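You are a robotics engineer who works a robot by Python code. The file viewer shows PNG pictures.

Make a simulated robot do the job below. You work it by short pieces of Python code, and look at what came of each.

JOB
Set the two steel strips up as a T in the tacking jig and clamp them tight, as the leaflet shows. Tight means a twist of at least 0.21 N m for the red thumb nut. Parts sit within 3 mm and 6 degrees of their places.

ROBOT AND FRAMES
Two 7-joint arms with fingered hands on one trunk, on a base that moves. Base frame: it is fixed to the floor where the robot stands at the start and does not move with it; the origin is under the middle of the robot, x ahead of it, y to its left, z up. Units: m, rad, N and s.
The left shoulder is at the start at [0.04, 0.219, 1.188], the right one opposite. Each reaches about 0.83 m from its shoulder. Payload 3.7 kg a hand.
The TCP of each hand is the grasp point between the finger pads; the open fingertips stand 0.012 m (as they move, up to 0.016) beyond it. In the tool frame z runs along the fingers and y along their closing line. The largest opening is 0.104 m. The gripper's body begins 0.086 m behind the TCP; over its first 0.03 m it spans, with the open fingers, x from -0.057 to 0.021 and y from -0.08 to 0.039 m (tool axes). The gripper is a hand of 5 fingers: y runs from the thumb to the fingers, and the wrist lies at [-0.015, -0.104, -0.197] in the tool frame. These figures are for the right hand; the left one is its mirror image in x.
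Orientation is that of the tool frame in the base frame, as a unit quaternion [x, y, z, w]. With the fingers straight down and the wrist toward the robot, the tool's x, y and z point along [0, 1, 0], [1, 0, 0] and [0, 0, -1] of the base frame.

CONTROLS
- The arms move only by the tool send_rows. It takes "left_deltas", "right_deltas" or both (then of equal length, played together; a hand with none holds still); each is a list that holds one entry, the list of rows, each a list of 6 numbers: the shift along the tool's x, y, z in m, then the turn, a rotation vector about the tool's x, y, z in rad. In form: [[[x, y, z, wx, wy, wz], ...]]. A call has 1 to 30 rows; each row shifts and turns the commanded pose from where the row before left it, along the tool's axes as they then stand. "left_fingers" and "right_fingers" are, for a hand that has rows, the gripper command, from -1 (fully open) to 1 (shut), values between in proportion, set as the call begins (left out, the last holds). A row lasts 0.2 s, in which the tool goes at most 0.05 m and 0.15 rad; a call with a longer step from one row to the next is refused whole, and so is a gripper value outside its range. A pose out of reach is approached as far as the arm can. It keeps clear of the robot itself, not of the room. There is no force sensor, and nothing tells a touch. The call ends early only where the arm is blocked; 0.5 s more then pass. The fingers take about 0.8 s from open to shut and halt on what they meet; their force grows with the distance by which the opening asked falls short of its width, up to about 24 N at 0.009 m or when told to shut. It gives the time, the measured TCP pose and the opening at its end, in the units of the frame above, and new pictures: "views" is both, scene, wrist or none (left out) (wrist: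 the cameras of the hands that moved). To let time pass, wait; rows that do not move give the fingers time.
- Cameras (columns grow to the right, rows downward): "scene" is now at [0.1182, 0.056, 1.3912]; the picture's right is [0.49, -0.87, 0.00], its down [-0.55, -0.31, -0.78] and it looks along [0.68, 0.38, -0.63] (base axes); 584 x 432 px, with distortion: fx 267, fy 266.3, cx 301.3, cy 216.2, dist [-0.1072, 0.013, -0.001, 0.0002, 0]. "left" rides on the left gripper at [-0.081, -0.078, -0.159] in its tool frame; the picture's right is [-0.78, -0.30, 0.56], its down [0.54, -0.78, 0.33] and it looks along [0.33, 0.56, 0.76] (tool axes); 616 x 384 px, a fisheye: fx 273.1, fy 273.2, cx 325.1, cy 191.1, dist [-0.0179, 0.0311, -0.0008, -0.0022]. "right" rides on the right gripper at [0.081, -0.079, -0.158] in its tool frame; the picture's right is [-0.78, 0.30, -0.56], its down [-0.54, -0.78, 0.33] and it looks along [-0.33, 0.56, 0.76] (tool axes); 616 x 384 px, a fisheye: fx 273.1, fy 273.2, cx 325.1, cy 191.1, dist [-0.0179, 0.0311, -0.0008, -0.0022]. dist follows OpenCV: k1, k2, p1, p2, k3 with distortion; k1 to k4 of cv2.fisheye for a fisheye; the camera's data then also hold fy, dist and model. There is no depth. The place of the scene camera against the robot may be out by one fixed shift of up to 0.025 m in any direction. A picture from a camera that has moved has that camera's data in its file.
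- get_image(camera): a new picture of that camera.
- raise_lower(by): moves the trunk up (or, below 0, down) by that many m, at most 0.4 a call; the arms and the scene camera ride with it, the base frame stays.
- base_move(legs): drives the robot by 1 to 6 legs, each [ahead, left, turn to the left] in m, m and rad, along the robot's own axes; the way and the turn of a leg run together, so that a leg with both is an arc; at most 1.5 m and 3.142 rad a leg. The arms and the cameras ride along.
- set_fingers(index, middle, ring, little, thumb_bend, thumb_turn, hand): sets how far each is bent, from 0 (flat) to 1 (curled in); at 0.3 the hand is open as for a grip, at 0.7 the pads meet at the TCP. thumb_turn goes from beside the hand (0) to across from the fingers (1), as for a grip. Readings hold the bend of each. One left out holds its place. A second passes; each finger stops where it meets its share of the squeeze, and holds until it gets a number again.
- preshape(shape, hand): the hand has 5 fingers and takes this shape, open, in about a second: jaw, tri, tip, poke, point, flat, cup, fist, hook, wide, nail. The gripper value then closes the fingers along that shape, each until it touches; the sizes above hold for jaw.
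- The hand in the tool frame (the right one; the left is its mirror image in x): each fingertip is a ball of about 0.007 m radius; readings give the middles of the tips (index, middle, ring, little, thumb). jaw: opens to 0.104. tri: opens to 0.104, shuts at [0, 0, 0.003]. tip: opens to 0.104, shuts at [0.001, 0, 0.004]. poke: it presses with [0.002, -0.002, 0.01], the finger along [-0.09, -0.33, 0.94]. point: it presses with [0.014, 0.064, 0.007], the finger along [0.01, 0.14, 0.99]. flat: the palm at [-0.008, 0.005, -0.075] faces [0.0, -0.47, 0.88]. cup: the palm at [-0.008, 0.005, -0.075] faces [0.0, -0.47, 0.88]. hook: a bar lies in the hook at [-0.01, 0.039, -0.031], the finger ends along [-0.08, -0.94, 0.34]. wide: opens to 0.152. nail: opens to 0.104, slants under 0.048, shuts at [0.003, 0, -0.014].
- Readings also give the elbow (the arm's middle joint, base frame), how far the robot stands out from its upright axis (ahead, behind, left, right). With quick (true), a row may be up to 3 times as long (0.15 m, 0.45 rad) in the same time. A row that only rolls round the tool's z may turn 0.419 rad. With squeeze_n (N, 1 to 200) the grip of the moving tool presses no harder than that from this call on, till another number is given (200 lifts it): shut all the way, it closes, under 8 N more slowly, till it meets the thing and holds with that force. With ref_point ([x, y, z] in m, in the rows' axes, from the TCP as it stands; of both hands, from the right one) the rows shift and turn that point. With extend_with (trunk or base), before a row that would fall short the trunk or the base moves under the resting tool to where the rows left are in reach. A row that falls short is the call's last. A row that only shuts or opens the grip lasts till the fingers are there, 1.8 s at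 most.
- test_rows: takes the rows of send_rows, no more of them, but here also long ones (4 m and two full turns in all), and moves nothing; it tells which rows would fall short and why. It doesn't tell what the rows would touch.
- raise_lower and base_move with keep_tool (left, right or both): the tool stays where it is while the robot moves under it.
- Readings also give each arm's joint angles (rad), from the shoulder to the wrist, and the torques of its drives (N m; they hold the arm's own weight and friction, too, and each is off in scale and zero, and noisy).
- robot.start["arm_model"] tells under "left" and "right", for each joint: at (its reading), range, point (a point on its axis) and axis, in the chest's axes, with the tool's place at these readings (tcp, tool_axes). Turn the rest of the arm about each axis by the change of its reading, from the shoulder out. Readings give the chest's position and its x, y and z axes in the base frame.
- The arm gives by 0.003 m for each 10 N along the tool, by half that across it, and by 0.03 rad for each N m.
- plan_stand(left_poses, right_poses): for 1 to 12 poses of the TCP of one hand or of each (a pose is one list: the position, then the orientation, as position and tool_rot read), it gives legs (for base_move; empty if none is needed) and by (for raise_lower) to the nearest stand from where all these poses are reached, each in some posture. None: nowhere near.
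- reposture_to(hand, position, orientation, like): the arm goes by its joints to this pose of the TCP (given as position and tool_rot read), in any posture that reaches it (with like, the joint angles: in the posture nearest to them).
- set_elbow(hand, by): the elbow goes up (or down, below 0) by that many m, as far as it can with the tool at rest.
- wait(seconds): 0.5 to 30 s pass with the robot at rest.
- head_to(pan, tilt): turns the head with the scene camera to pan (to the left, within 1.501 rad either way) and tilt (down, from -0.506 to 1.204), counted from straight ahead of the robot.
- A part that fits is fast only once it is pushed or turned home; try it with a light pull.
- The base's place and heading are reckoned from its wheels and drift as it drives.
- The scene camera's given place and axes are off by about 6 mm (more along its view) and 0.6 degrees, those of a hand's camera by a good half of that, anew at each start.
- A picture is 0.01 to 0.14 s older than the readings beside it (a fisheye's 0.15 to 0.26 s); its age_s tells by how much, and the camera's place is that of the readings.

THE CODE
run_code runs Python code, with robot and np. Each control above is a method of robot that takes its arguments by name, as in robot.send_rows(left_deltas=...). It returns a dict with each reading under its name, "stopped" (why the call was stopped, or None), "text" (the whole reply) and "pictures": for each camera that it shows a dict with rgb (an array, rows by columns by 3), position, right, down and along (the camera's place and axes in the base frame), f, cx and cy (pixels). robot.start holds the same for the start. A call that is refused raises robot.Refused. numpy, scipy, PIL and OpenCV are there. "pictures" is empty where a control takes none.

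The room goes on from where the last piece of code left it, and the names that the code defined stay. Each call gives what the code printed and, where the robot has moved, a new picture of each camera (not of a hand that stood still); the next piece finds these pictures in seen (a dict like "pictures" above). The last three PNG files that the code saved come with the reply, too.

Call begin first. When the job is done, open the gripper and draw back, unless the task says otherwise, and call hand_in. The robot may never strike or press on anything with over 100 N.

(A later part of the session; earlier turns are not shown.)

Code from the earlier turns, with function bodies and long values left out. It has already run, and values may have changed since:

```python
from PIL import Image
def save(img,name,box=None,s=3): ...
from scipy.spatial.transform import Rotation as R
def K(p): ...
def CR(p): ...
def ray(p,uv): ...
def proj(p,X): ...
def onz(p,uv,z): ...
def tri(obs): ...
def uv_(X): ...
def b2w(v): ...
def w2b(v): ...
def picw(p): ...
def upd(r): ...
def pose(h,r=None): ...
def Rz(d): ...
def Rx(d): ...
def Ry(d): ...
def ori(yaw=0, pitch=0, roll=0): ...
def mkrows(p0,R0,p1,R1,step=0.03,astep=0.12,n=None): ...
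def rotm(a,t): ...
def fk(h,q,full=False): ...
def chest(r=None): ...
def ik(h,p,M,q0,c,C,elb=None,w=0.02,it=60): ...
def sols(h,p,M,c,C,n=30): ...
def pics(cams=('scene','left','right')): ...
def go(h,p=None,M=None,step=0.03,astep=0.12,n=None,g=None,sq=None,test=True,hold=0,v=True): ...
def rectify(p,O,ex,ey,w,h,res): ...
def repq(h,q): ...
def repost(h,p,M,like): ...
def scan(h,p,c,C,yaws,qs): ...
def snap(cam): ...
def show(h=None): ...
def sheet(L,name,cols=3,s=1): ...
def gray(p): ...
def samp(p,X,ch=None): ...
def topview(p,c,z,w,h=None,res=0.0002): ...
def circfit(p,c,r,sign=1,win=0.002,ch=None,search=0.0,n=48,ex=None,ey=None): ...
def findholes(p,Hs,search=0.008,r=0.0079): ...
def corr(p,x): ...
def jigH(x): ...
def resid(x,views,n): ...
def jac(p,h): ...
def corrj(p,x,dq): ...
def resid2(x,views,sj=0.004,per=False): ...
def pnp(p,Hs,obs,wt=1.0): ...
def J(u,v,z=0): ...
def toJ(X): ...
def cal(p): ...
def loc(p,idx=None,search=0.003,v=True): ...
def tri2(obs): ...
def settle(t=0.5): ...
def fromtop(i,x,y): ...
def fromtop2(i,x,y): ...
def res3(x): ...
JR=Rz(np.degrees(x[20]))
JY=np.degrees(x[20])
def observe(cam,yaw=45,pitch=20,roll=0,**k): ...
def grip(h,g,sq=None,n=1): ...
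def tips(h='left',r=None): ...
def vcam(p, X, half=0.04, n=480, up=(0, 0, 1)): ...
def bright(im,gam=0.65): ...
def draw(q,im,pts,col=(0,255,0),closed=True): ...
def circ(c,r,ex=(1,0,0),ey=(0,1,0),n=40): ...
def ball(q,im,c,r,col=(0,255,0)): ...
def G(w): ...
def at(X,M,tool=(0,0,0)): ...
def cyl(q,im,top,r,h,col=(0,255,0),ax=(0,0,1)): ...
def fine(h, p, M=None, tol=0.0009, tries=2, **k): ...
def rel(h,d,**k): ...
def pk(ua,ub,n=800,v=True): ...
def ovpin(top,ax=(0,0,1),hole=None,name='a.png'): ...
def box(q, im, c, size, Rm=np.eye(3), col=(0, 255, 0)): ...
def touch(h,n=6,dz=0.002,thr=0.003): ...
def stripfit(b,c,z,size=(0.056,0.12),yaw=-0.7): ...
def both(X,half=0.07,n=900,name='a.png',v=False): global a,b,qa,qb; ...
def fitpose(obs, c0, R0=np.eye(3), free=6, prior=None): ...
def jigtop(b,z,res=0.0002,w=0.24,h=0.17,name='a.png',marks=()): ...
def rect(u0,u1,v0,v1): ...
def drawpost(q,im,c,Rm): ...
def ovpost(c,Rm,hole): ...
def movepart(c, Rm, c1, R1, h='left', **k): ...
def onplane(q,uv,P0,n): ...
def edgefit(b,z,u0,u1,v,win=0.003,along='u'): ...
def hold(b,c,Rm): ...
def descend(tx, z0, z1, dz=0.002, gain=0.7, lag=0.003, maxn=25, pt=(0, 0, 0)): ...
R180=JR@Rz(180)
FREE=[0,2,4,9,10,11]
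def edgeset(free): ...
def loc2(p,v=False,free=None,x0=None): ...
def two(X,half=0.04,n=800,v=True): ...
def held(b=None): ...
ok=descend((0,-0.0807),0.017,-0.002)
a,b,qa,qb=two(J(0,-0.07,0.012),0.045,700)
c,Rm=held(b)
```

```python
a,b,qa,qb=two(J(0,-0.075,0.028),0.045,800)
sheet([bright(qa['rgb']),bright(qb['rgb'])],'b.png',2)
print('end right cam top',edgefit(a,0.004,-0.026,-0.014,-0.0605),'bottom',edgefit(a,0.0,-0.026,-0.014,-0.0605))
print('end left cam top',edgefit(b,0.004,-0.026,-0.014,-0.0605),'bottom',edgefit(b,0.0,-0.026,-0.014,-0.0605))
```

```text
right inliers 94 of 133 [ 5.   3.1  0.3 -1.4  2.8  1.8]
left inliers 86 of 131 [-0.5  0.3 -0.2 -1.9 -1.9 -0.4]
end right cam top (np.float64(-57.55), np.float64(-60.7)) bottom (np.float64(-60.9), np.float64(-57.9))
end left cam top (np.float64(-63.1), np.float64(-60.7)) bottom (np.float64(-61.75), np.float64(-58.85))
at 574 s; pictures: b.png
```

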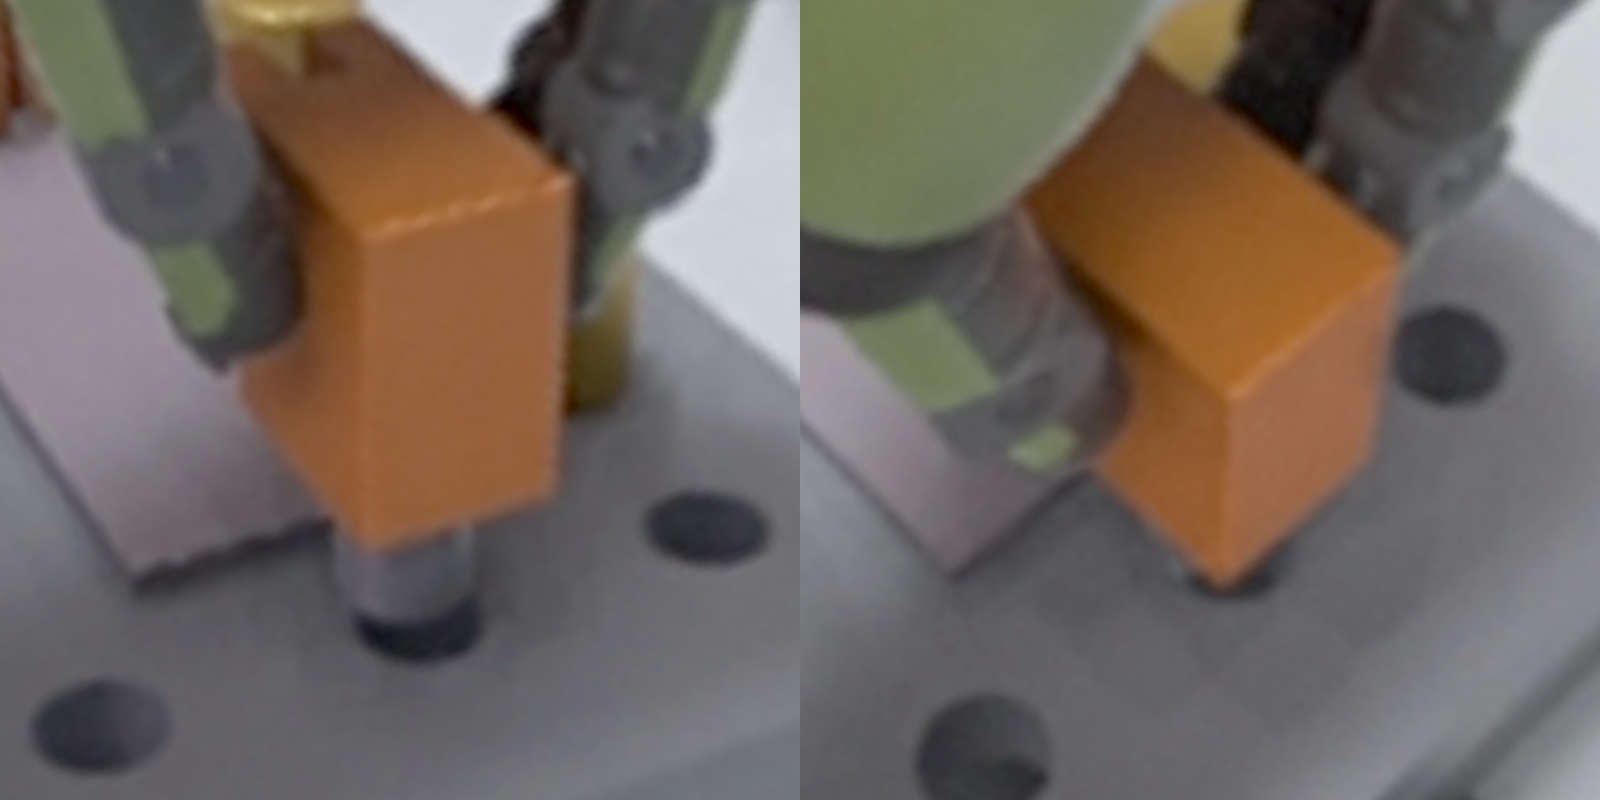

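```python
obs=[(qa,(367,236),(0.012,0.012,0.04)),(qa,(573,176),(-0.012,0.012,0.04)),(qa,(368,556),(0.012,0.012,0)),(qa,(558,490),(-0.012,0.012,0)),
(qb,(428,397),(0.012,0.012,0.04)),(qb,(600,259),(-0.012,0.012,0.04)),(qb,(428,592),(0.012,0.012,0)),(qb,(573,459),(-0.012,0.012,0))]
c0,R0=held(b)
c1,R1=fitpose(obs,c0,R0)
print(toJ(c0)*1000, np.degrees(R.from_matrix(R180.T@R1).as_rotvec()),np.degrees(R.from_matrix(R180.T@R0).as_rotvec()))
ovpost(c1,R1,9)
```

```text
J pos [ -0.5 -79.4  21.2] rot [   0.8    0.6 -179.3] res [-2.3 -3.9  0.1  0.1  1.2  1.7  2.6  4.9  0.4  6.1  2.5 -6.  -3.8 -0.6 -1.5 -1.9]
[ -0.1323 -79.6834  20.7874] [-0.415   0.4851  0.7447] [ 0.1091  0.1513 -0.2496]
at 574 s; pictures: a.png
```

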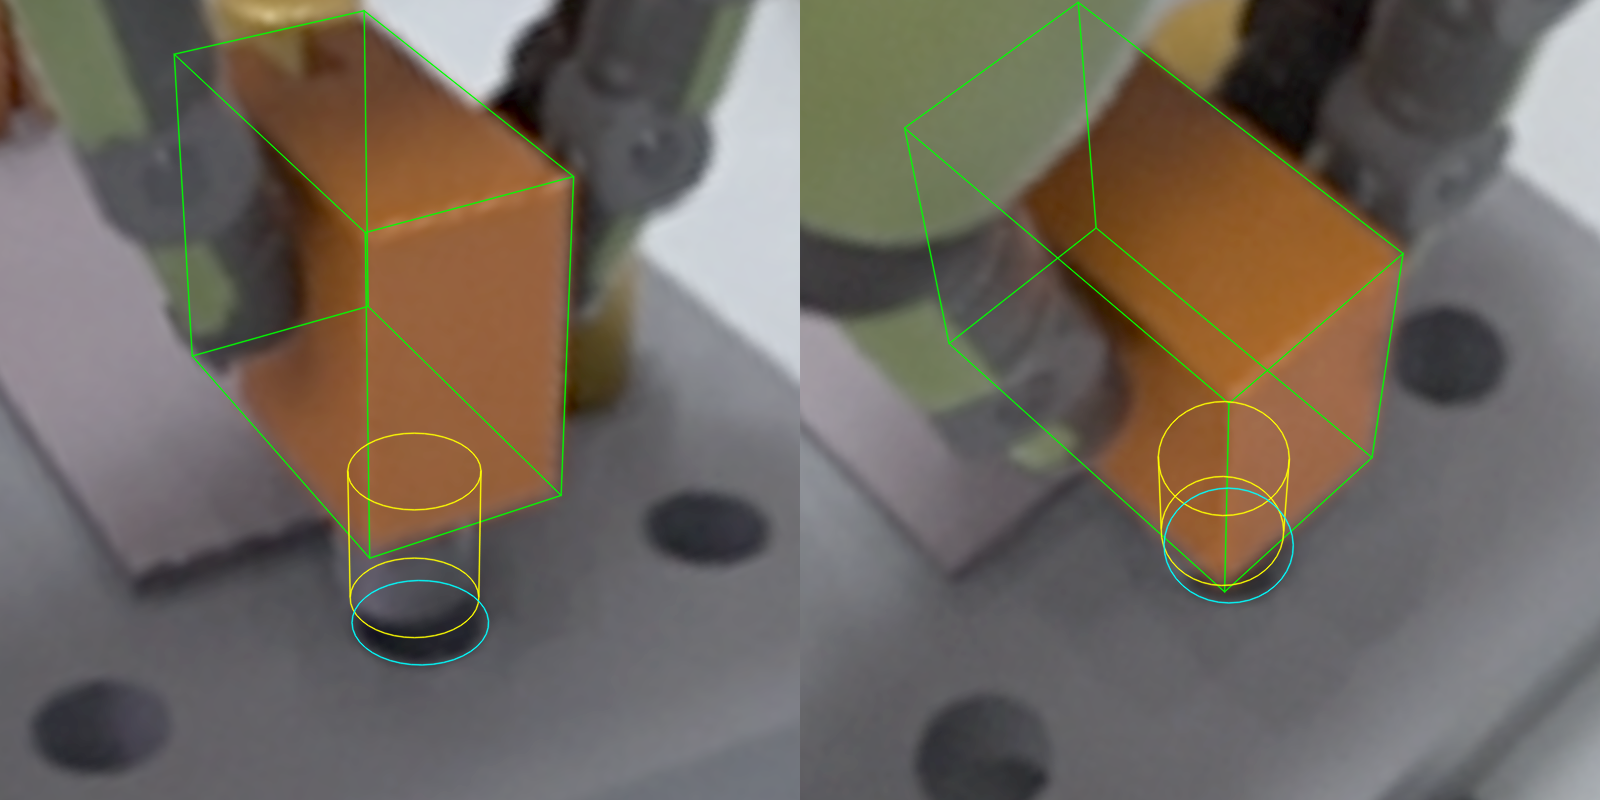

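```python
hold(b,c1,R1)
def servo(X,n=3,tol=0.0004,pt=(0,0,0),gain=0.8,mx=0.01):
    for i in range(n):
        c,Rm=held();e=np.array(X)-toJ(c+Rm@np.array(pt))
        if np.abs(e).max()<tol: break
        rel('left',JR@np.clip(e*gain,-mx,mx),v=False,test=False);settle()
    c,Rm=held();P=toJ(c+Rm@np.array(pt));print('servo',np.round(P*1000,1));return P
servo((0,-0.0725,0.0212))
servo((0,-0.072,0.0193))
a,b,qa,qb=two(J(0,-0.07,0.012),0.045,700)
print('end',edgefit(a,0.004,-0.026,-0.016,-0.0605)[1],edgefit(b,0.004,-0.026,-0.016,-0.0605)[1])
c,Rm=held(b);ovpost(c,Rm,9)
```

```text
servo [  0.3 -73.   20.8]
servo [ -0.1 -72.4  20. ]
right inliers 103 of 144 [ 4.8  3.   0.4 -1.1  2.9  2.3]
left inliers 94 of 145 [-0.2 -0.4 -0.9 -0.4 -1.8 -1.9]
end -60.75 -60.8
at 580 s; pictures: scene, left, a.png
```

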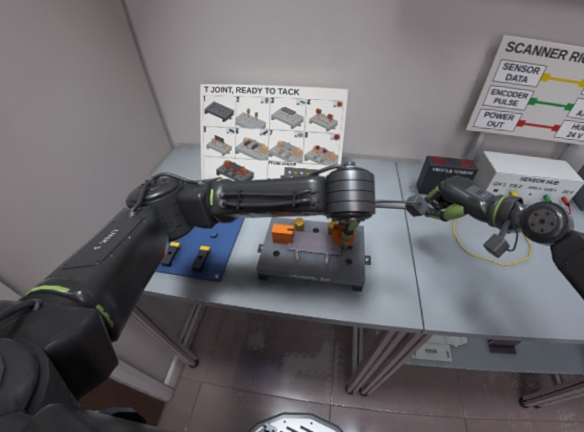

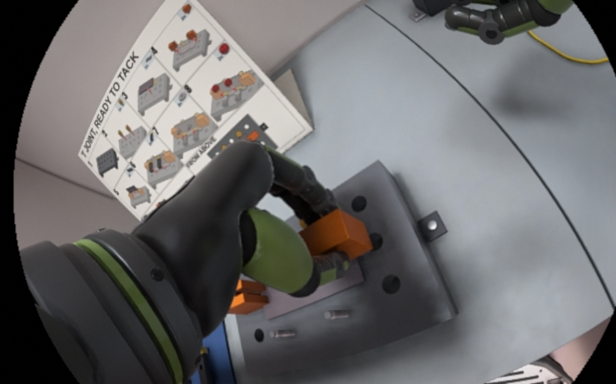

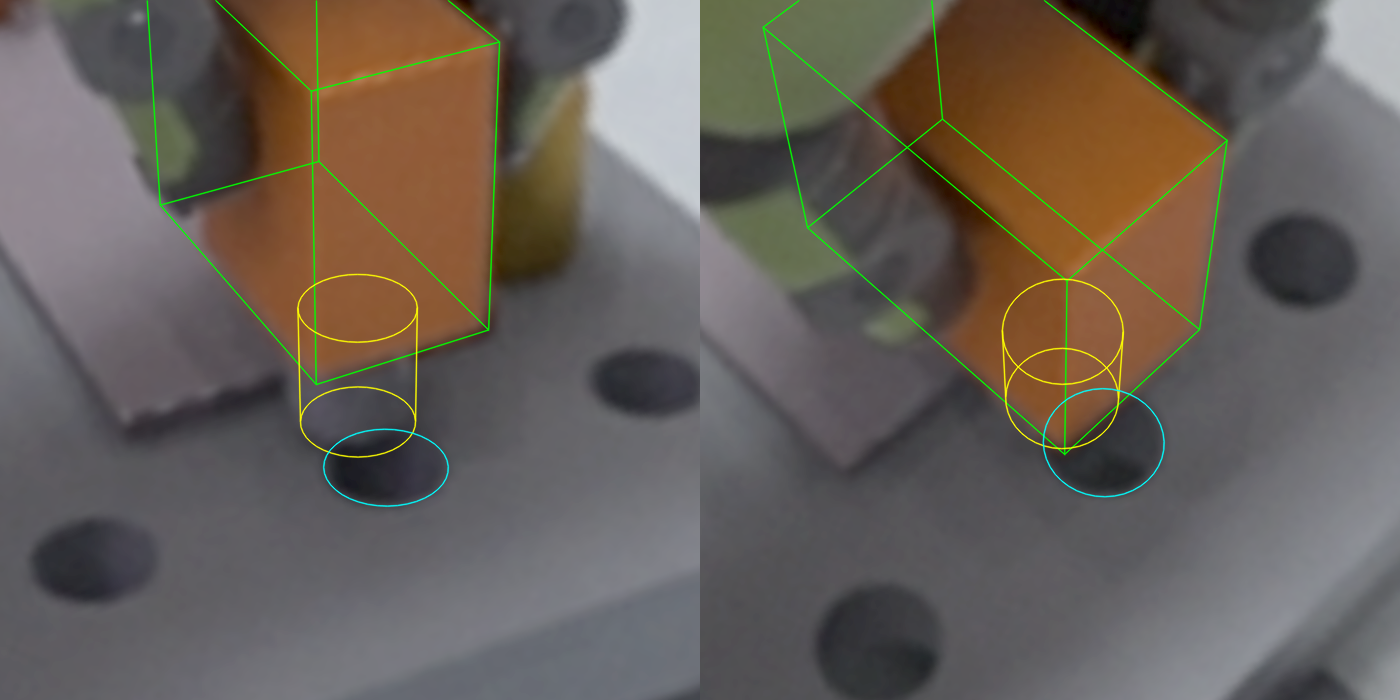

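```python
for i in range(8):
    rel('left',JR@np.array([0,0.0007,0]),v=False,test=False);settle()
    a=loc2(snap('right'));b=loc2(snap('left'));c,Rm=held(b)
    ea=edgefit(a,0.004,-0.026,-0.018,-0.060)[1];eb=edgefit(b,0.004,-0.026,-0.019,-0.060)[1]
    print(np.round(toJ(c)*1000,1),ea,eb)
    if ea>-60.15: break
a,b,qa,qb=two(J(0,-0.07,0.012),0.045,700)
c,Rm=held(b);ovpost(c,Rm,9)
```

```text
[ -0.1 -72.3  19.8] -60.7 -60.8
[ -0.4 -71.   20.1] -60.85 -60.8
[ -0.6 -70.8  19.6] -60.8 -60.75
[  0.  -69.6  19.4] -60.45 -60.4
[  0.1 -69.6  19.4] -60.45 -60.35
[ -0.3 -68.5  19.9] -59.55 -59.3
right inliers 105 of 143 [ 4.4  3.2  0.7 -0.7  2.9  2.6]
left inliers 95 of 150 [-0.2 -0.4 -0.7  1.5 -1.5 -0.1]
at 585 s; pictures: scene, left, a.png
```

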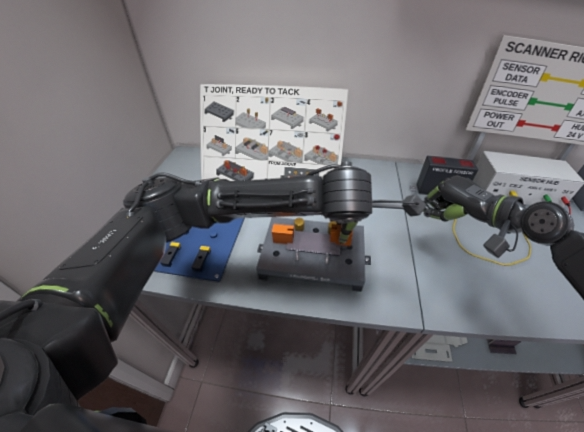

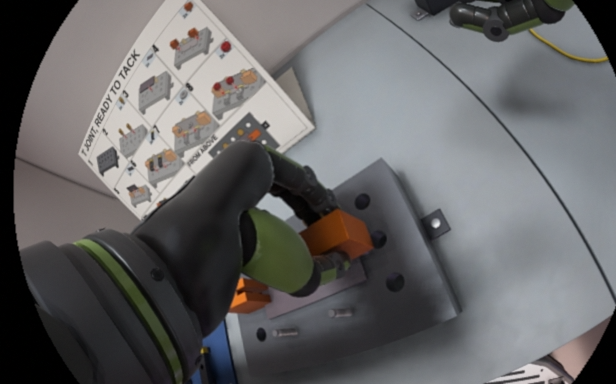

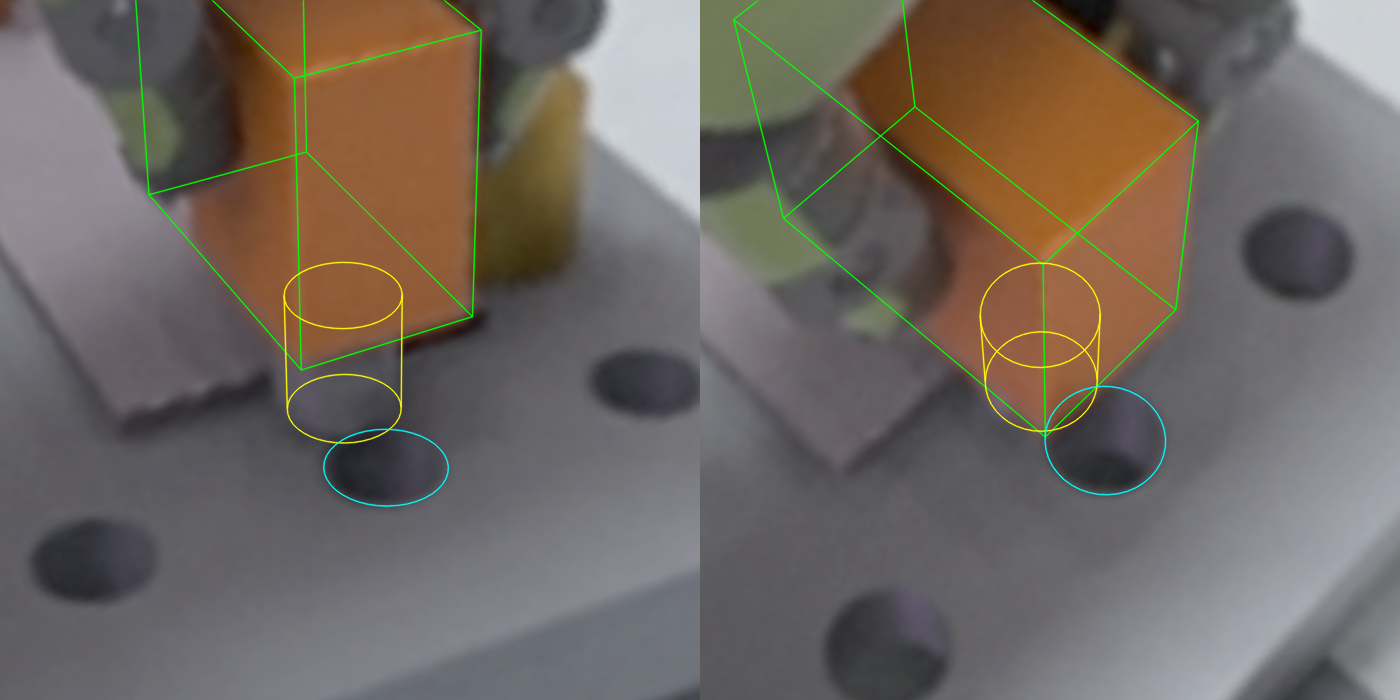

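```python
rel('left',JR@np.array([0,-0.003,0.003]),v=False,test=False);settle()
servo((0,-0.0812,0.0225),n=4)
ok=descend((0,-0.0814),0.018,-0.002)
print(ok)
a,b,qa,qb=two(J(0,-0.07,0.012),0.045,700)
c,Rm=held(b);print(toJ(c)*1000);ovpost(c,Rm,9)
```

```text
servo [ -0.1 -81.1  22.5]
[ -0.1 -81.2  22.5] lag 0.0 yaw -179.3
[  1.  -81.8  20.7] lag 0.2 yaw -179.3
[ -0.4 -81.8  20.5] lag 0.5 yaw -179.2
[ -0.5 -81.2  18. ] lag -0.1 yaw -179.4
[  0.2 -81.2  16.7] lag 0.6 yaw -179.3
[  0.1 -81.   14.5] lag 0.5 yaw -179.3
[  0.1 -81.5  12.2] lag 0.1 yaw -179.4
[ -0.1 -81.5  10.3] lag 0.3 yaw -179.4
[ -0.2 -81.2   8.5] lag 0.4 yaw -179.4
[  0.2 -80.8   6.3] lag 0.2 yaw -179.3
[  0.1 -81.1   4.6] lag 0.6 yaw -179.4
[ -0.1 -80.9   1.9] lag -0.2 yaw -179.4
[  0.  -80.9   0.4] lag 0.4 yaw -179.4
[ -0.1 -81.5   0. ] lag 2.0 yaw -179.4
[ -0.2 -81.5  -0.1] lag 1.9 yaw -179.4
True
right inliers 89 of 126 [ 4.4  3.3  0.8 -0.2  3.2  2.9]
left inliers 77 of 104 [ 0.1 -0.7 -1.2  0.  -1.   1.6]
[ -0.1646 -81.5157  -0.1066]
at 603 s; pictures: scene, left, a.png
```

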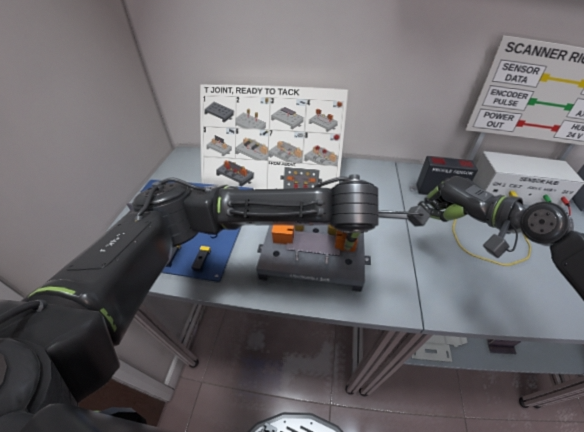

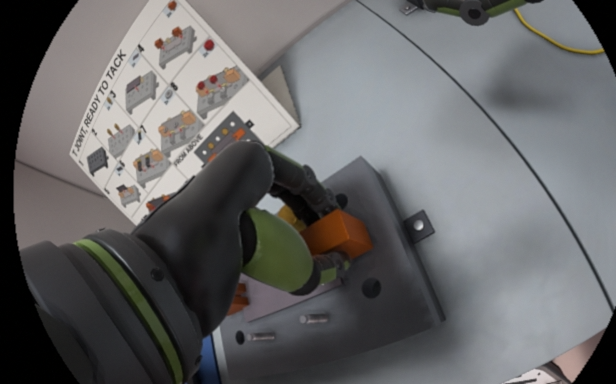

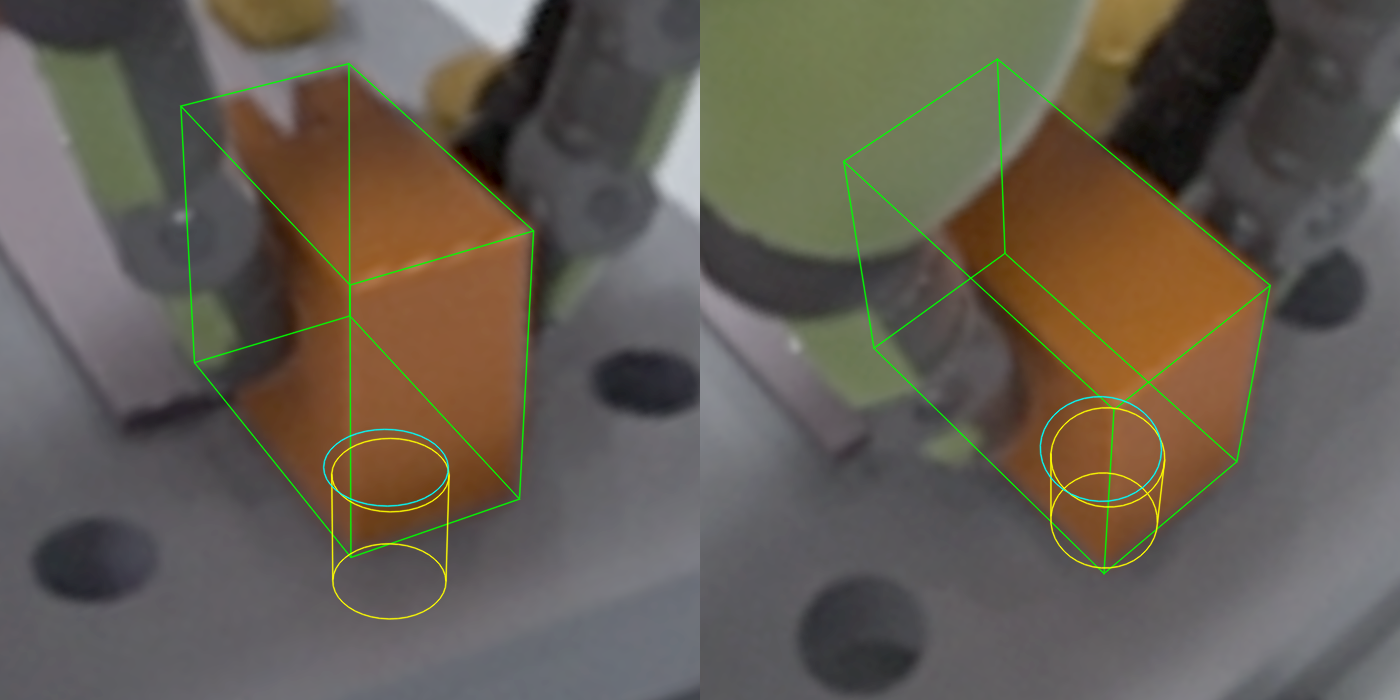

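```python
rel('left',[0,0,0.001],v=False,test=False);grip('left',G(0.042));rel('left',[0,0,0.075])
FREE.remove(9)
settle()
a,b,qa,qb=two(J(0,-0.0,0.02),0.11,800)
sheet([bright(qa['rgb']),bright(qb['rgb'])],'b.png',2)
```

```text
l p [ 0.6982 -0.2704  1.0078] err [1.8 1.  1.8] [-0.3 -0.  -0.1] w 0.0419 q [ 1.34  0.48 -1.23  1.87  0.76 -1.84  1.46] elb [0.59 0.03 1.13]
right inliers 100 of 131 [5.  3.3 0.8 0.2 2.3 1.3]
left inliers 102 of 158 [-0.6  0.5 -1.5 -1.7 -1.6 -0.3]
at 606 s; pictures: scene, left, b.png
```

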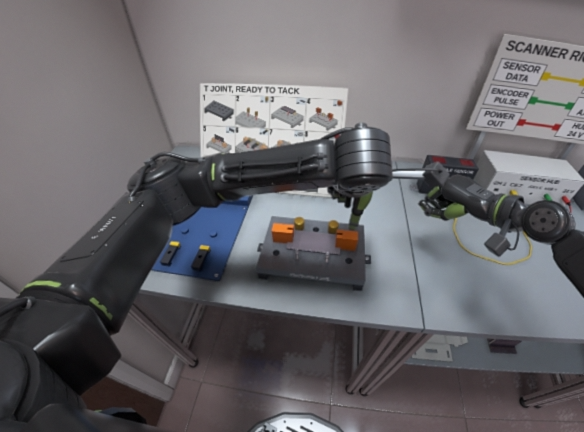

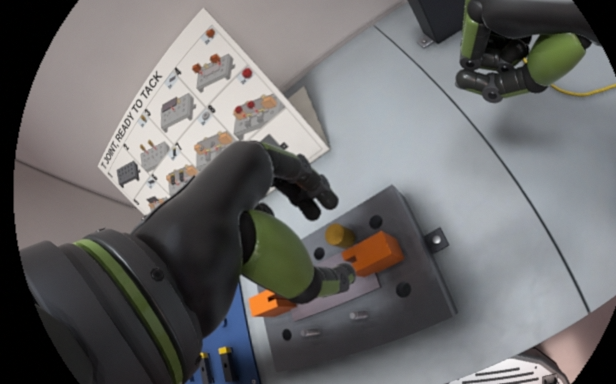

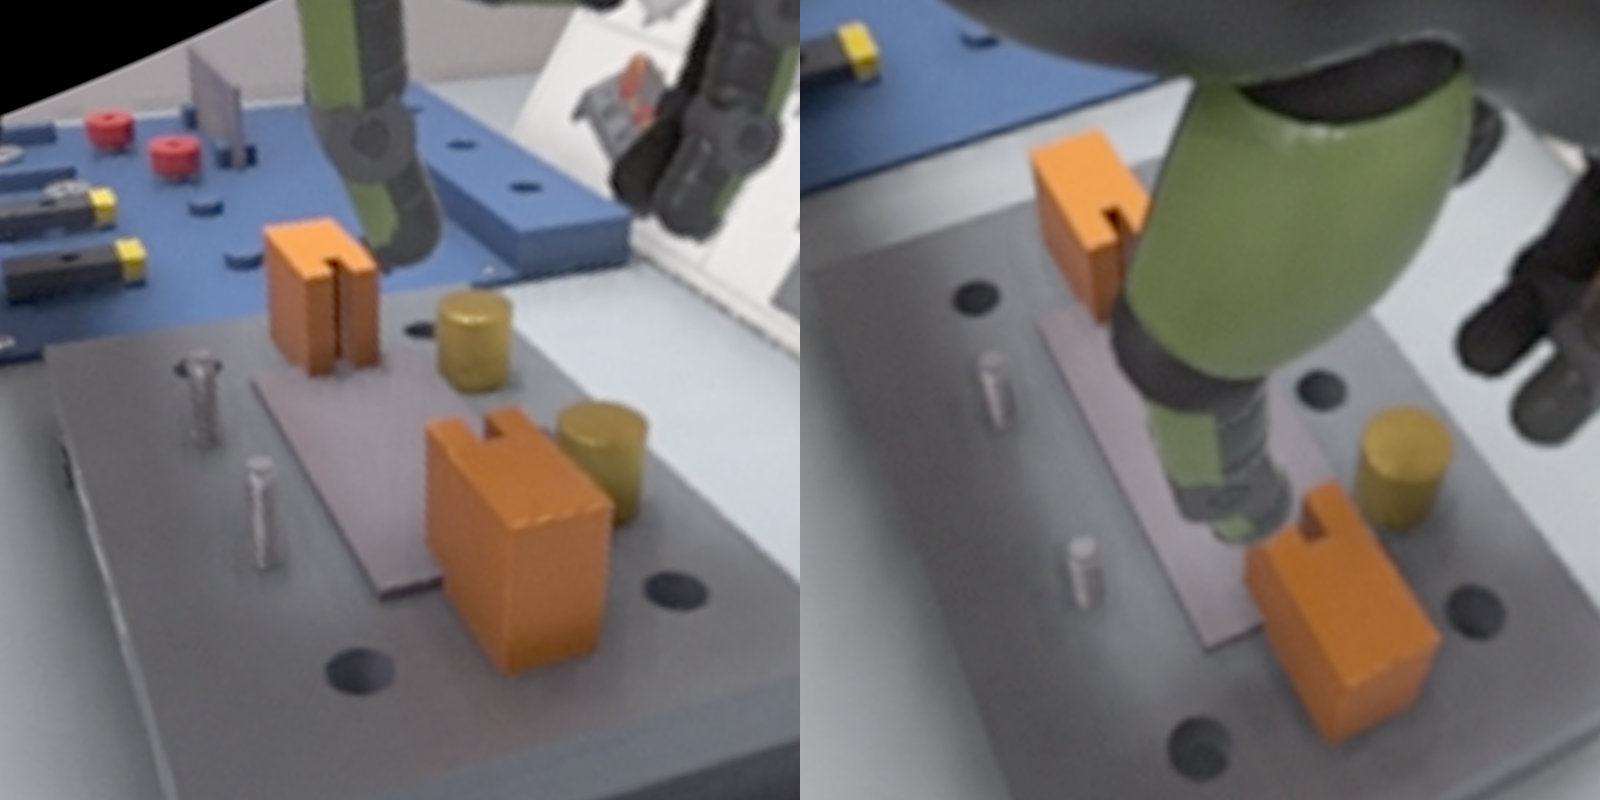

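```python
rel('left',[0,0,0.01]);go('left',J(0.03,0.11,0.085),ori(JY));settle()
b=loc2(snap('left'),True);a=loc2(snap('right'),True)
jigtop(b,0.04,res=0.00015,w=0.22,h=0.08,marks=[rect(0,0.069,0.024,0.046),rect(0,-0.069,0.024,0.046)])
jigtop(a,0.04,res=0.00015,w=0.22,h=0.08,name='b.png',marks=[rect(0,0.069,0.024,0.046),rect(0,-0.069,0.024,0.046)])
```

```text
l p [ 0.7009 -0.2715  1.0173] err [ 4.5 -0.1  1.3] [-0.2  0.1 -0.1] w 0.0419 q [ 1.36  0.47 -1.22  1.87  0.77 -1.86  1.45] elb [0.59 0.03 1.13]
l p [ 0.735  -0.0886  0.994 ] err [4.3 0.1 1.7] [ 0.  0. -0.] w 0.0419 q [ 1.2   1.04 -1.1   2.05  0.86 -1.54  1.18] elb [0.52 0.2  1.13]
left inliers 129 of 196 [ 0.2 -0.1  0.4  0.1 -0.5 -1.4]
right inliers 93 of 144 [ 5.1  2.5  1.4 -0.9  2.1  0.7]
at 610 s; pictures: scene, left, a.png, b.png
```

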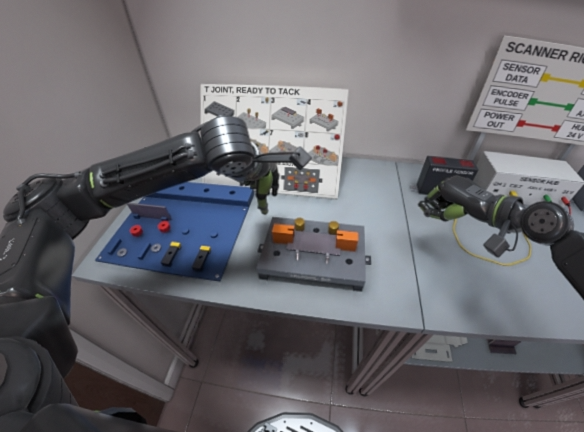

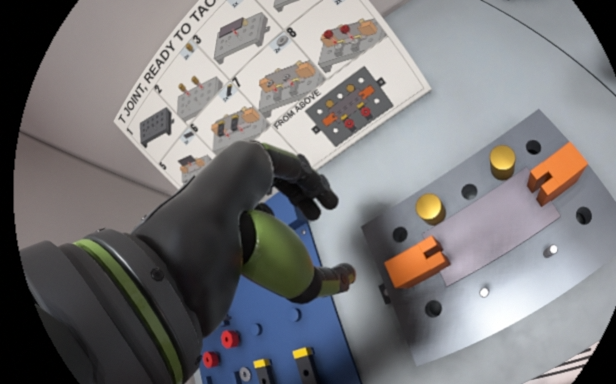

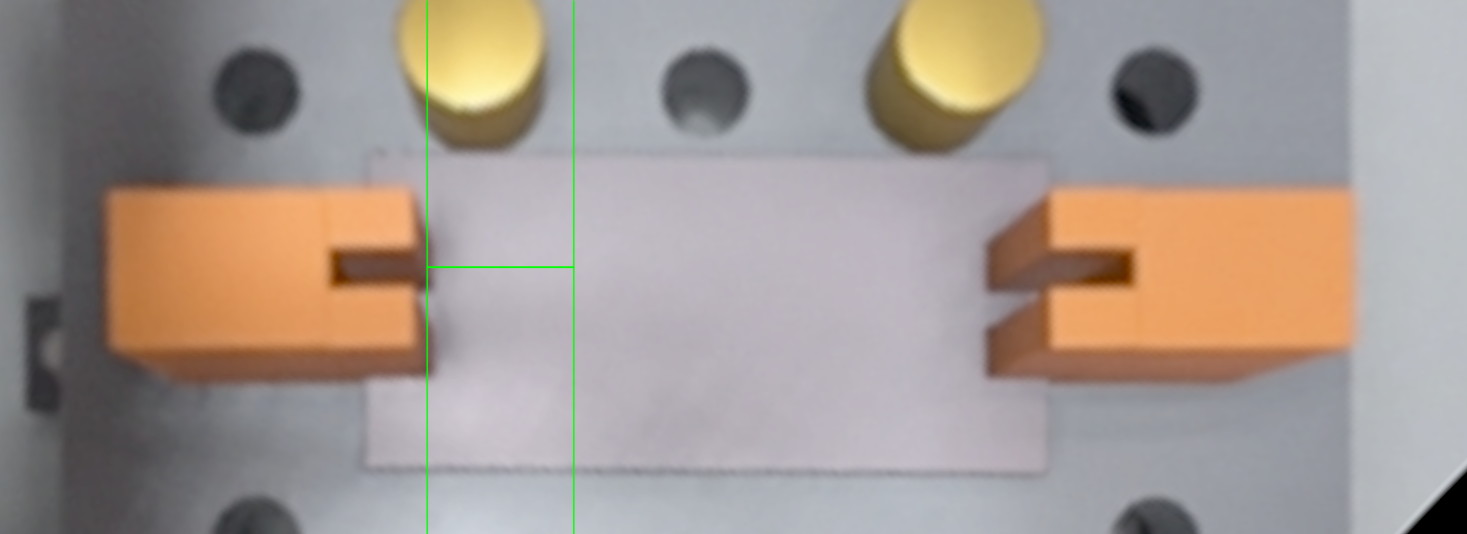

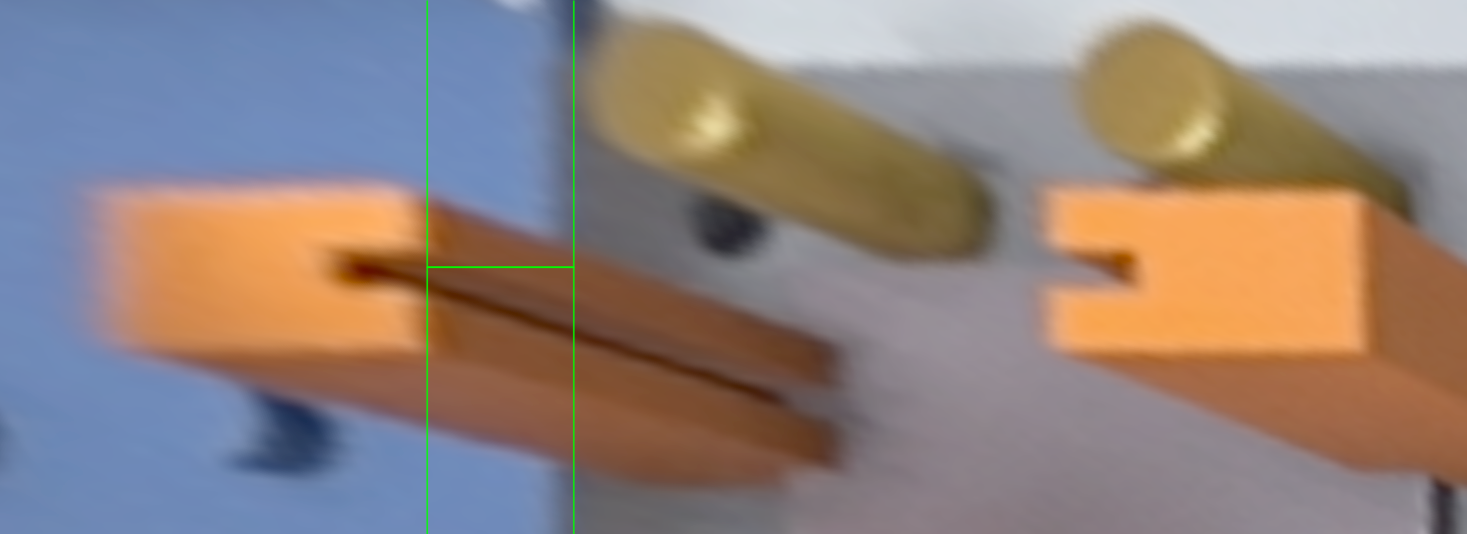

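```python
UP=np.array([0.764,0.26,0.895])
go('left',[0.76,0.10,1.0],ori(JY));go('left',[0.765,0.26,0.985],ori(JY));settle();v1=cal(snap('left'))
q1=vcam(v1,UP,0.09,900)
a=loc2(snap('right'));qa=vcam(a,UP,0.09,900)
sheet([bright(q1['rgb']),bright(qa['rgb'])],'a.png',2)
```

```text
l p [0.762  0.1013 1.0009] err [2.  1.3 0.9] [ 0.  0. -0.] w 0.0419 q [ 1.07  1.5  -1.    1.86  1.15 -1.13  0.72] elb [0.41 0.28 1.18]
l p [0.7682 0.2602 0.9861] err [3.2 0.2 1.1] [ 0.  0. -0.] w 0.0419 q [ 0.98  1.66 -1.05  1.48  1.53 -0.86  0.16] elb [0.37 0.29 1.2 ]
at 614 s; pictures: scene, left, a.png
```

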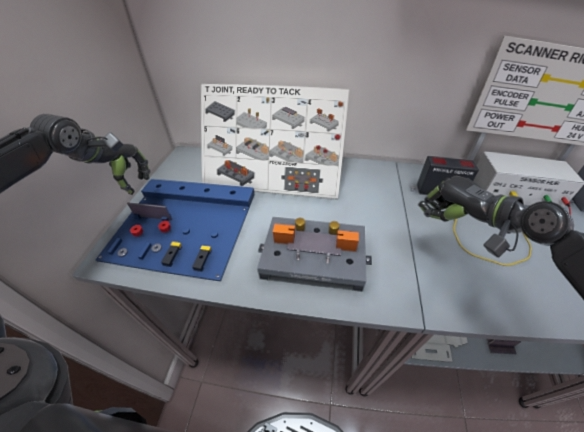

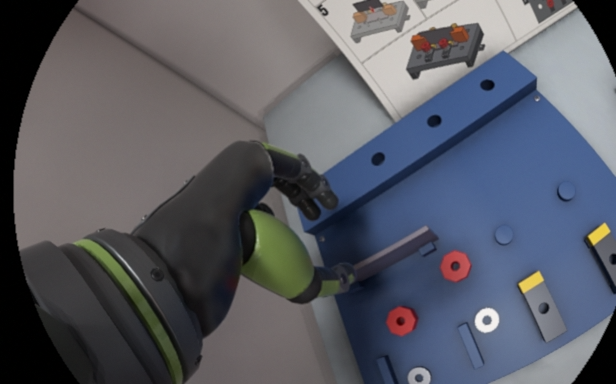

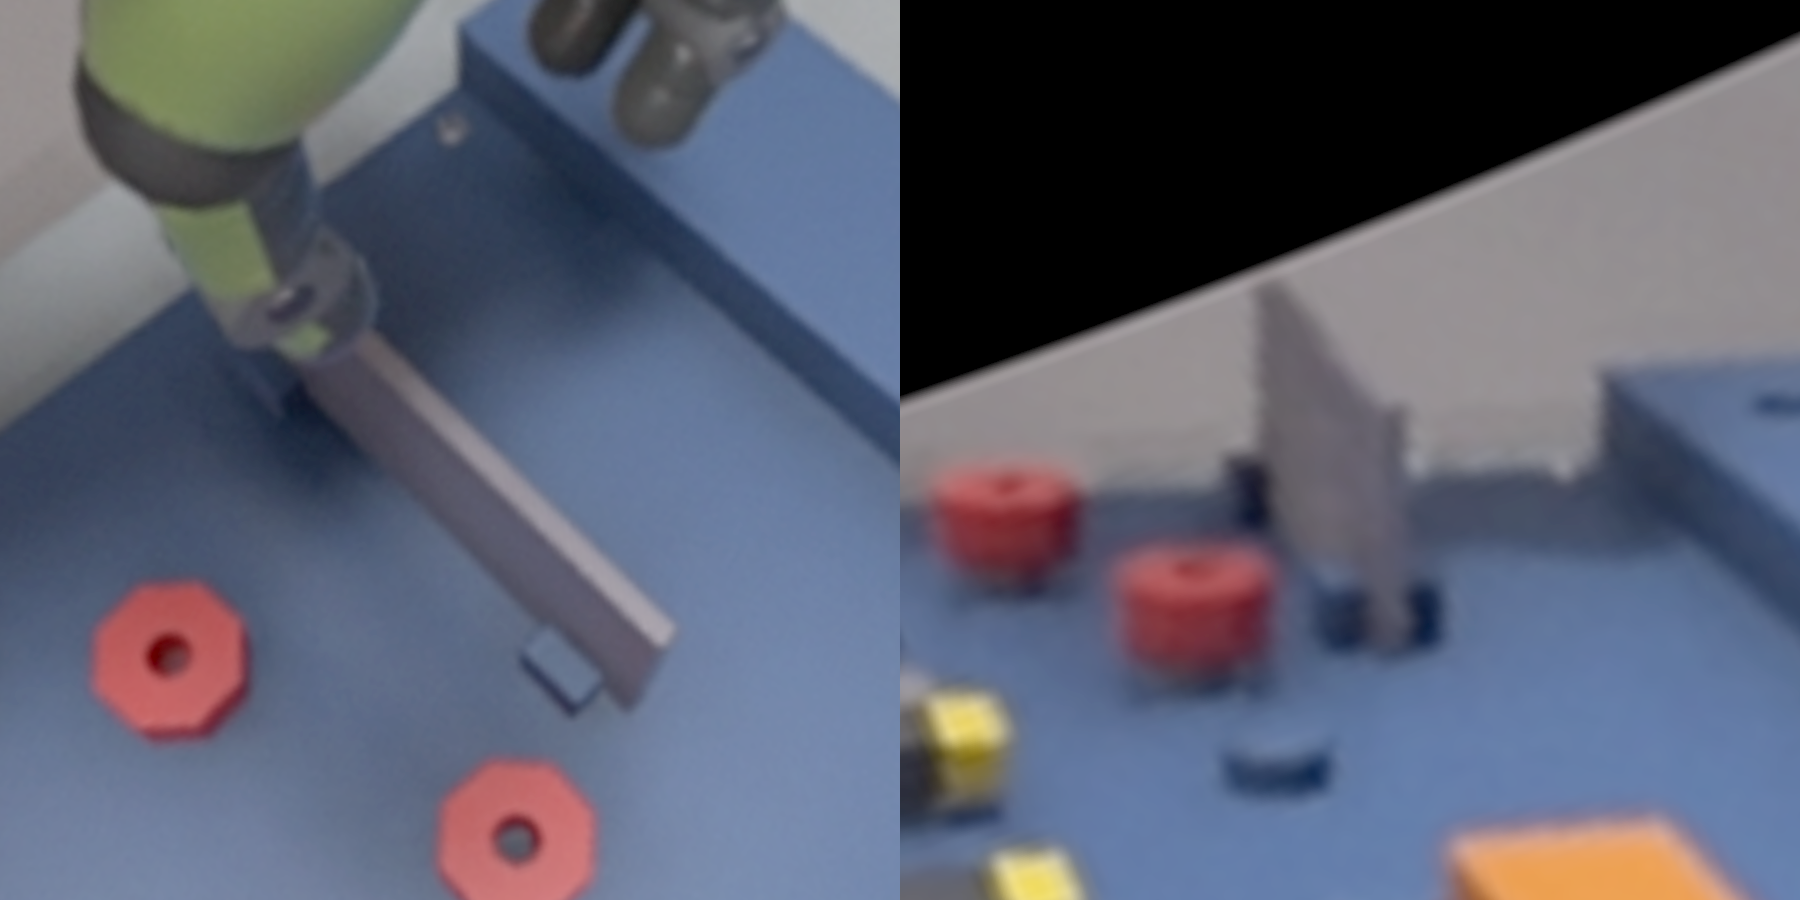

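```python
print(onz(q1,(628,712),0.870))
go('left',[0.815,0.30,0.99],ori(JY));settle();v2=cal(snap('left'))
q2=vcam(v2,UP,0.09,900)
sheet([bright(q1['rgb']),bright(q2['rgb'])],'a.png',2)
Image.fromarray(bright(topview(v2,(0.72,0.24),0.91,0.22,0.2,0.0002))).save('b.png')
```

```text
[0.7578 0.201  0.87  ]
l p [0.8182 0.3016 0.9915] err [3.2 1.6 1.5] [-0.  -0.2 -0. ] w 0.0419 q [ 1.06  1.45 -0.96  1.1   1.54 -1.   -0.11] elb [0.42 0.27 1.17]
at 616 s; pictures: scene, left, a.png, b.png
```

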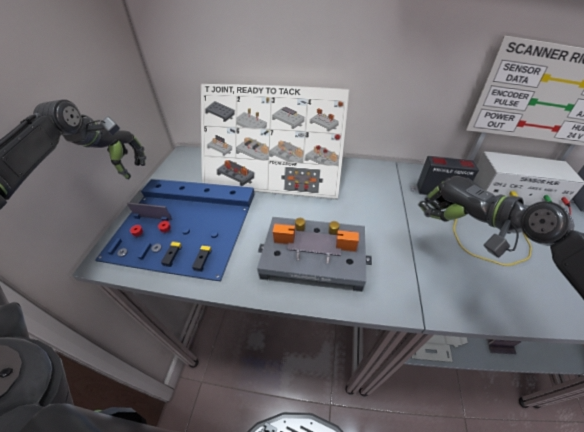

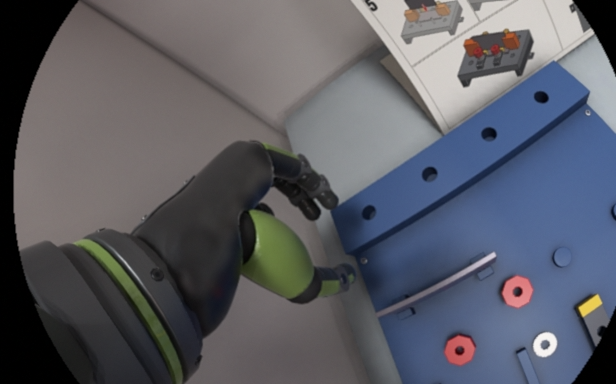

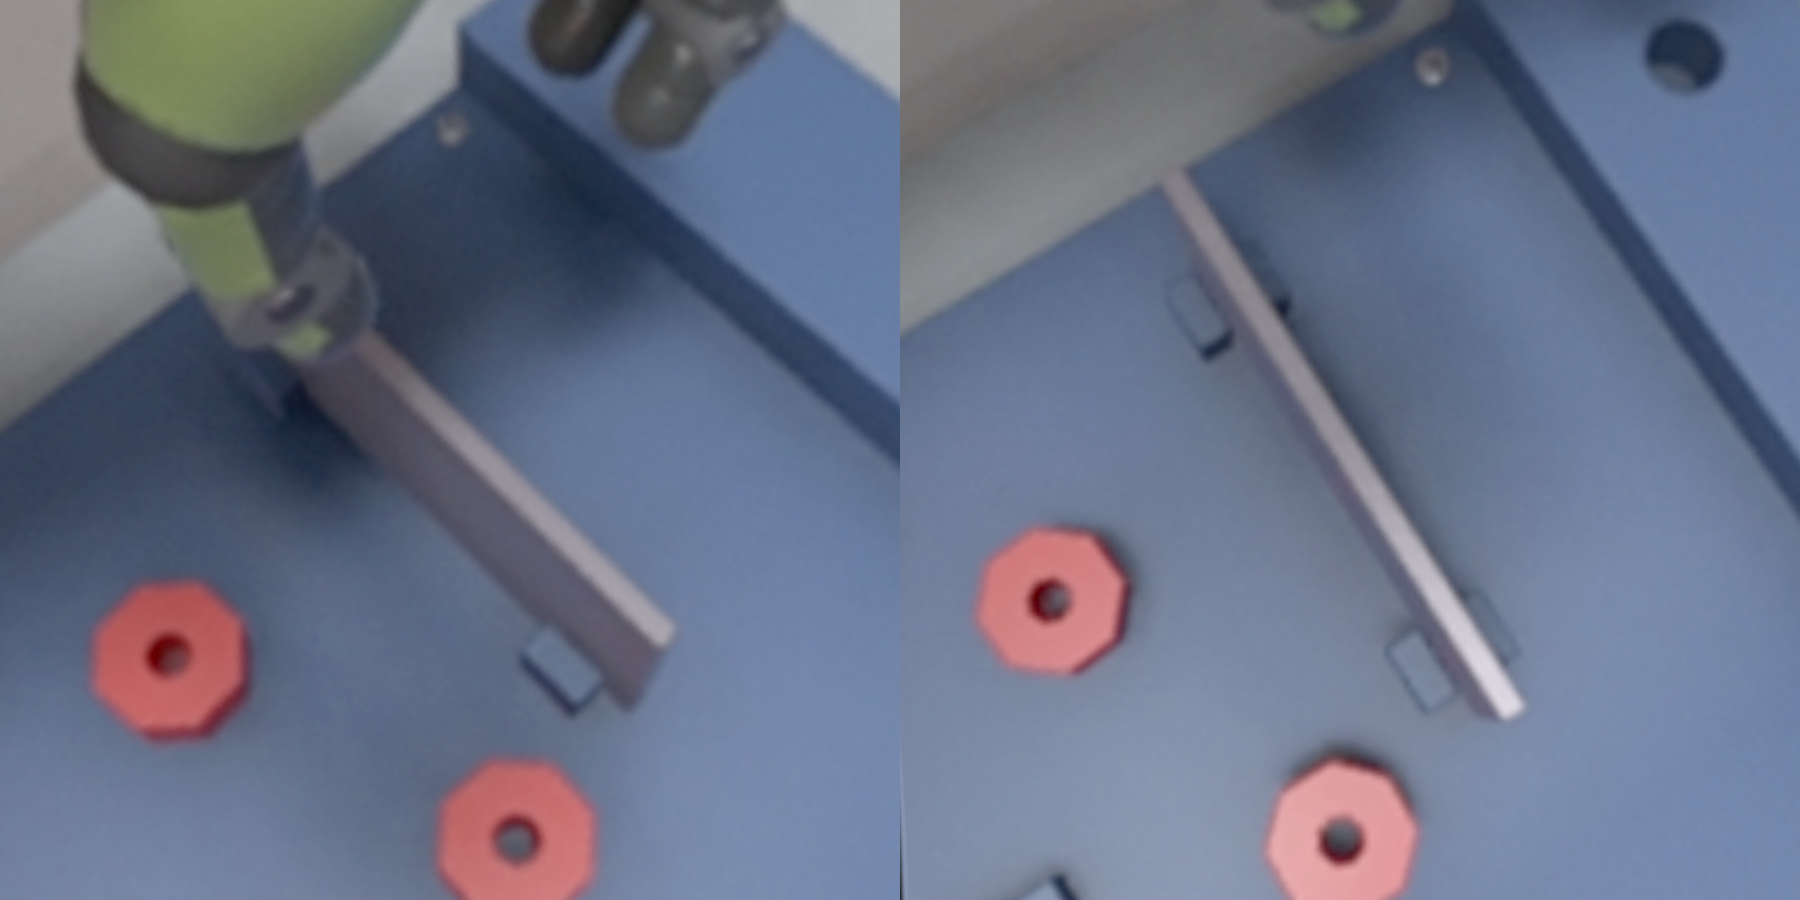

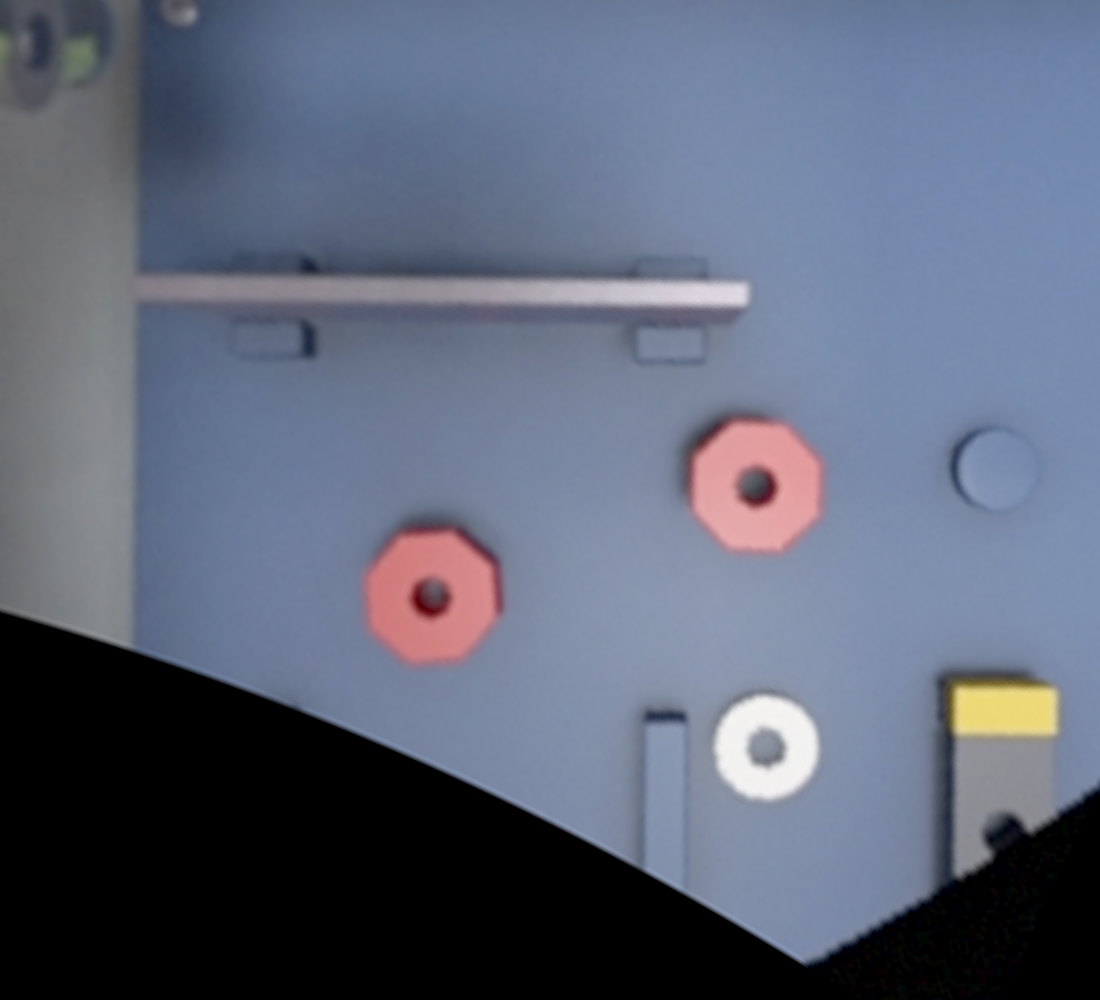

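```python
A,e=tri([(q1,(658,649)),(q2,(1504-900,722))]);print(A,e)
B,e=tri([(q1,(679,628)),(q2,(1527-900,708))]);print(B,e)
zt=(A[2]+B[2])/2
for uv in [(1162-900,177),(1181-900,167)]: print(onz(q2,uv,zt))
print(onz(q2,(1487-900,718),0.870))
X,e=tri([(q1,(169,655)),(q2,(1050-900,600))]);print('n2',X,e)
X,e=tri([(q1,(515,840)),(q2,(1340-900,838))]);print('n1',X,e)
```

```text
[0.758  0.201  0.9161] [[2.2, 0.2], [-2.0, -0.7]]
[0.7626 0.2009 0.9184] [[1.7, 0.2], [-1.6, -0.5]]
[0.7602 0.3203 0.9172]
[0.7643 0.3201 0.9172]
[0.7597 0.1999 0.87  ]
n2 [0.6972 0.2682 0.8876] [[1.2, 0.2], [-1.1, -0.4]]
n1 [0.7213 0.1975 0.8863] [[0.7, 0.1], [-0.6, -0.2]]
at 616 s; pictures: none, as the robot has not moved
```

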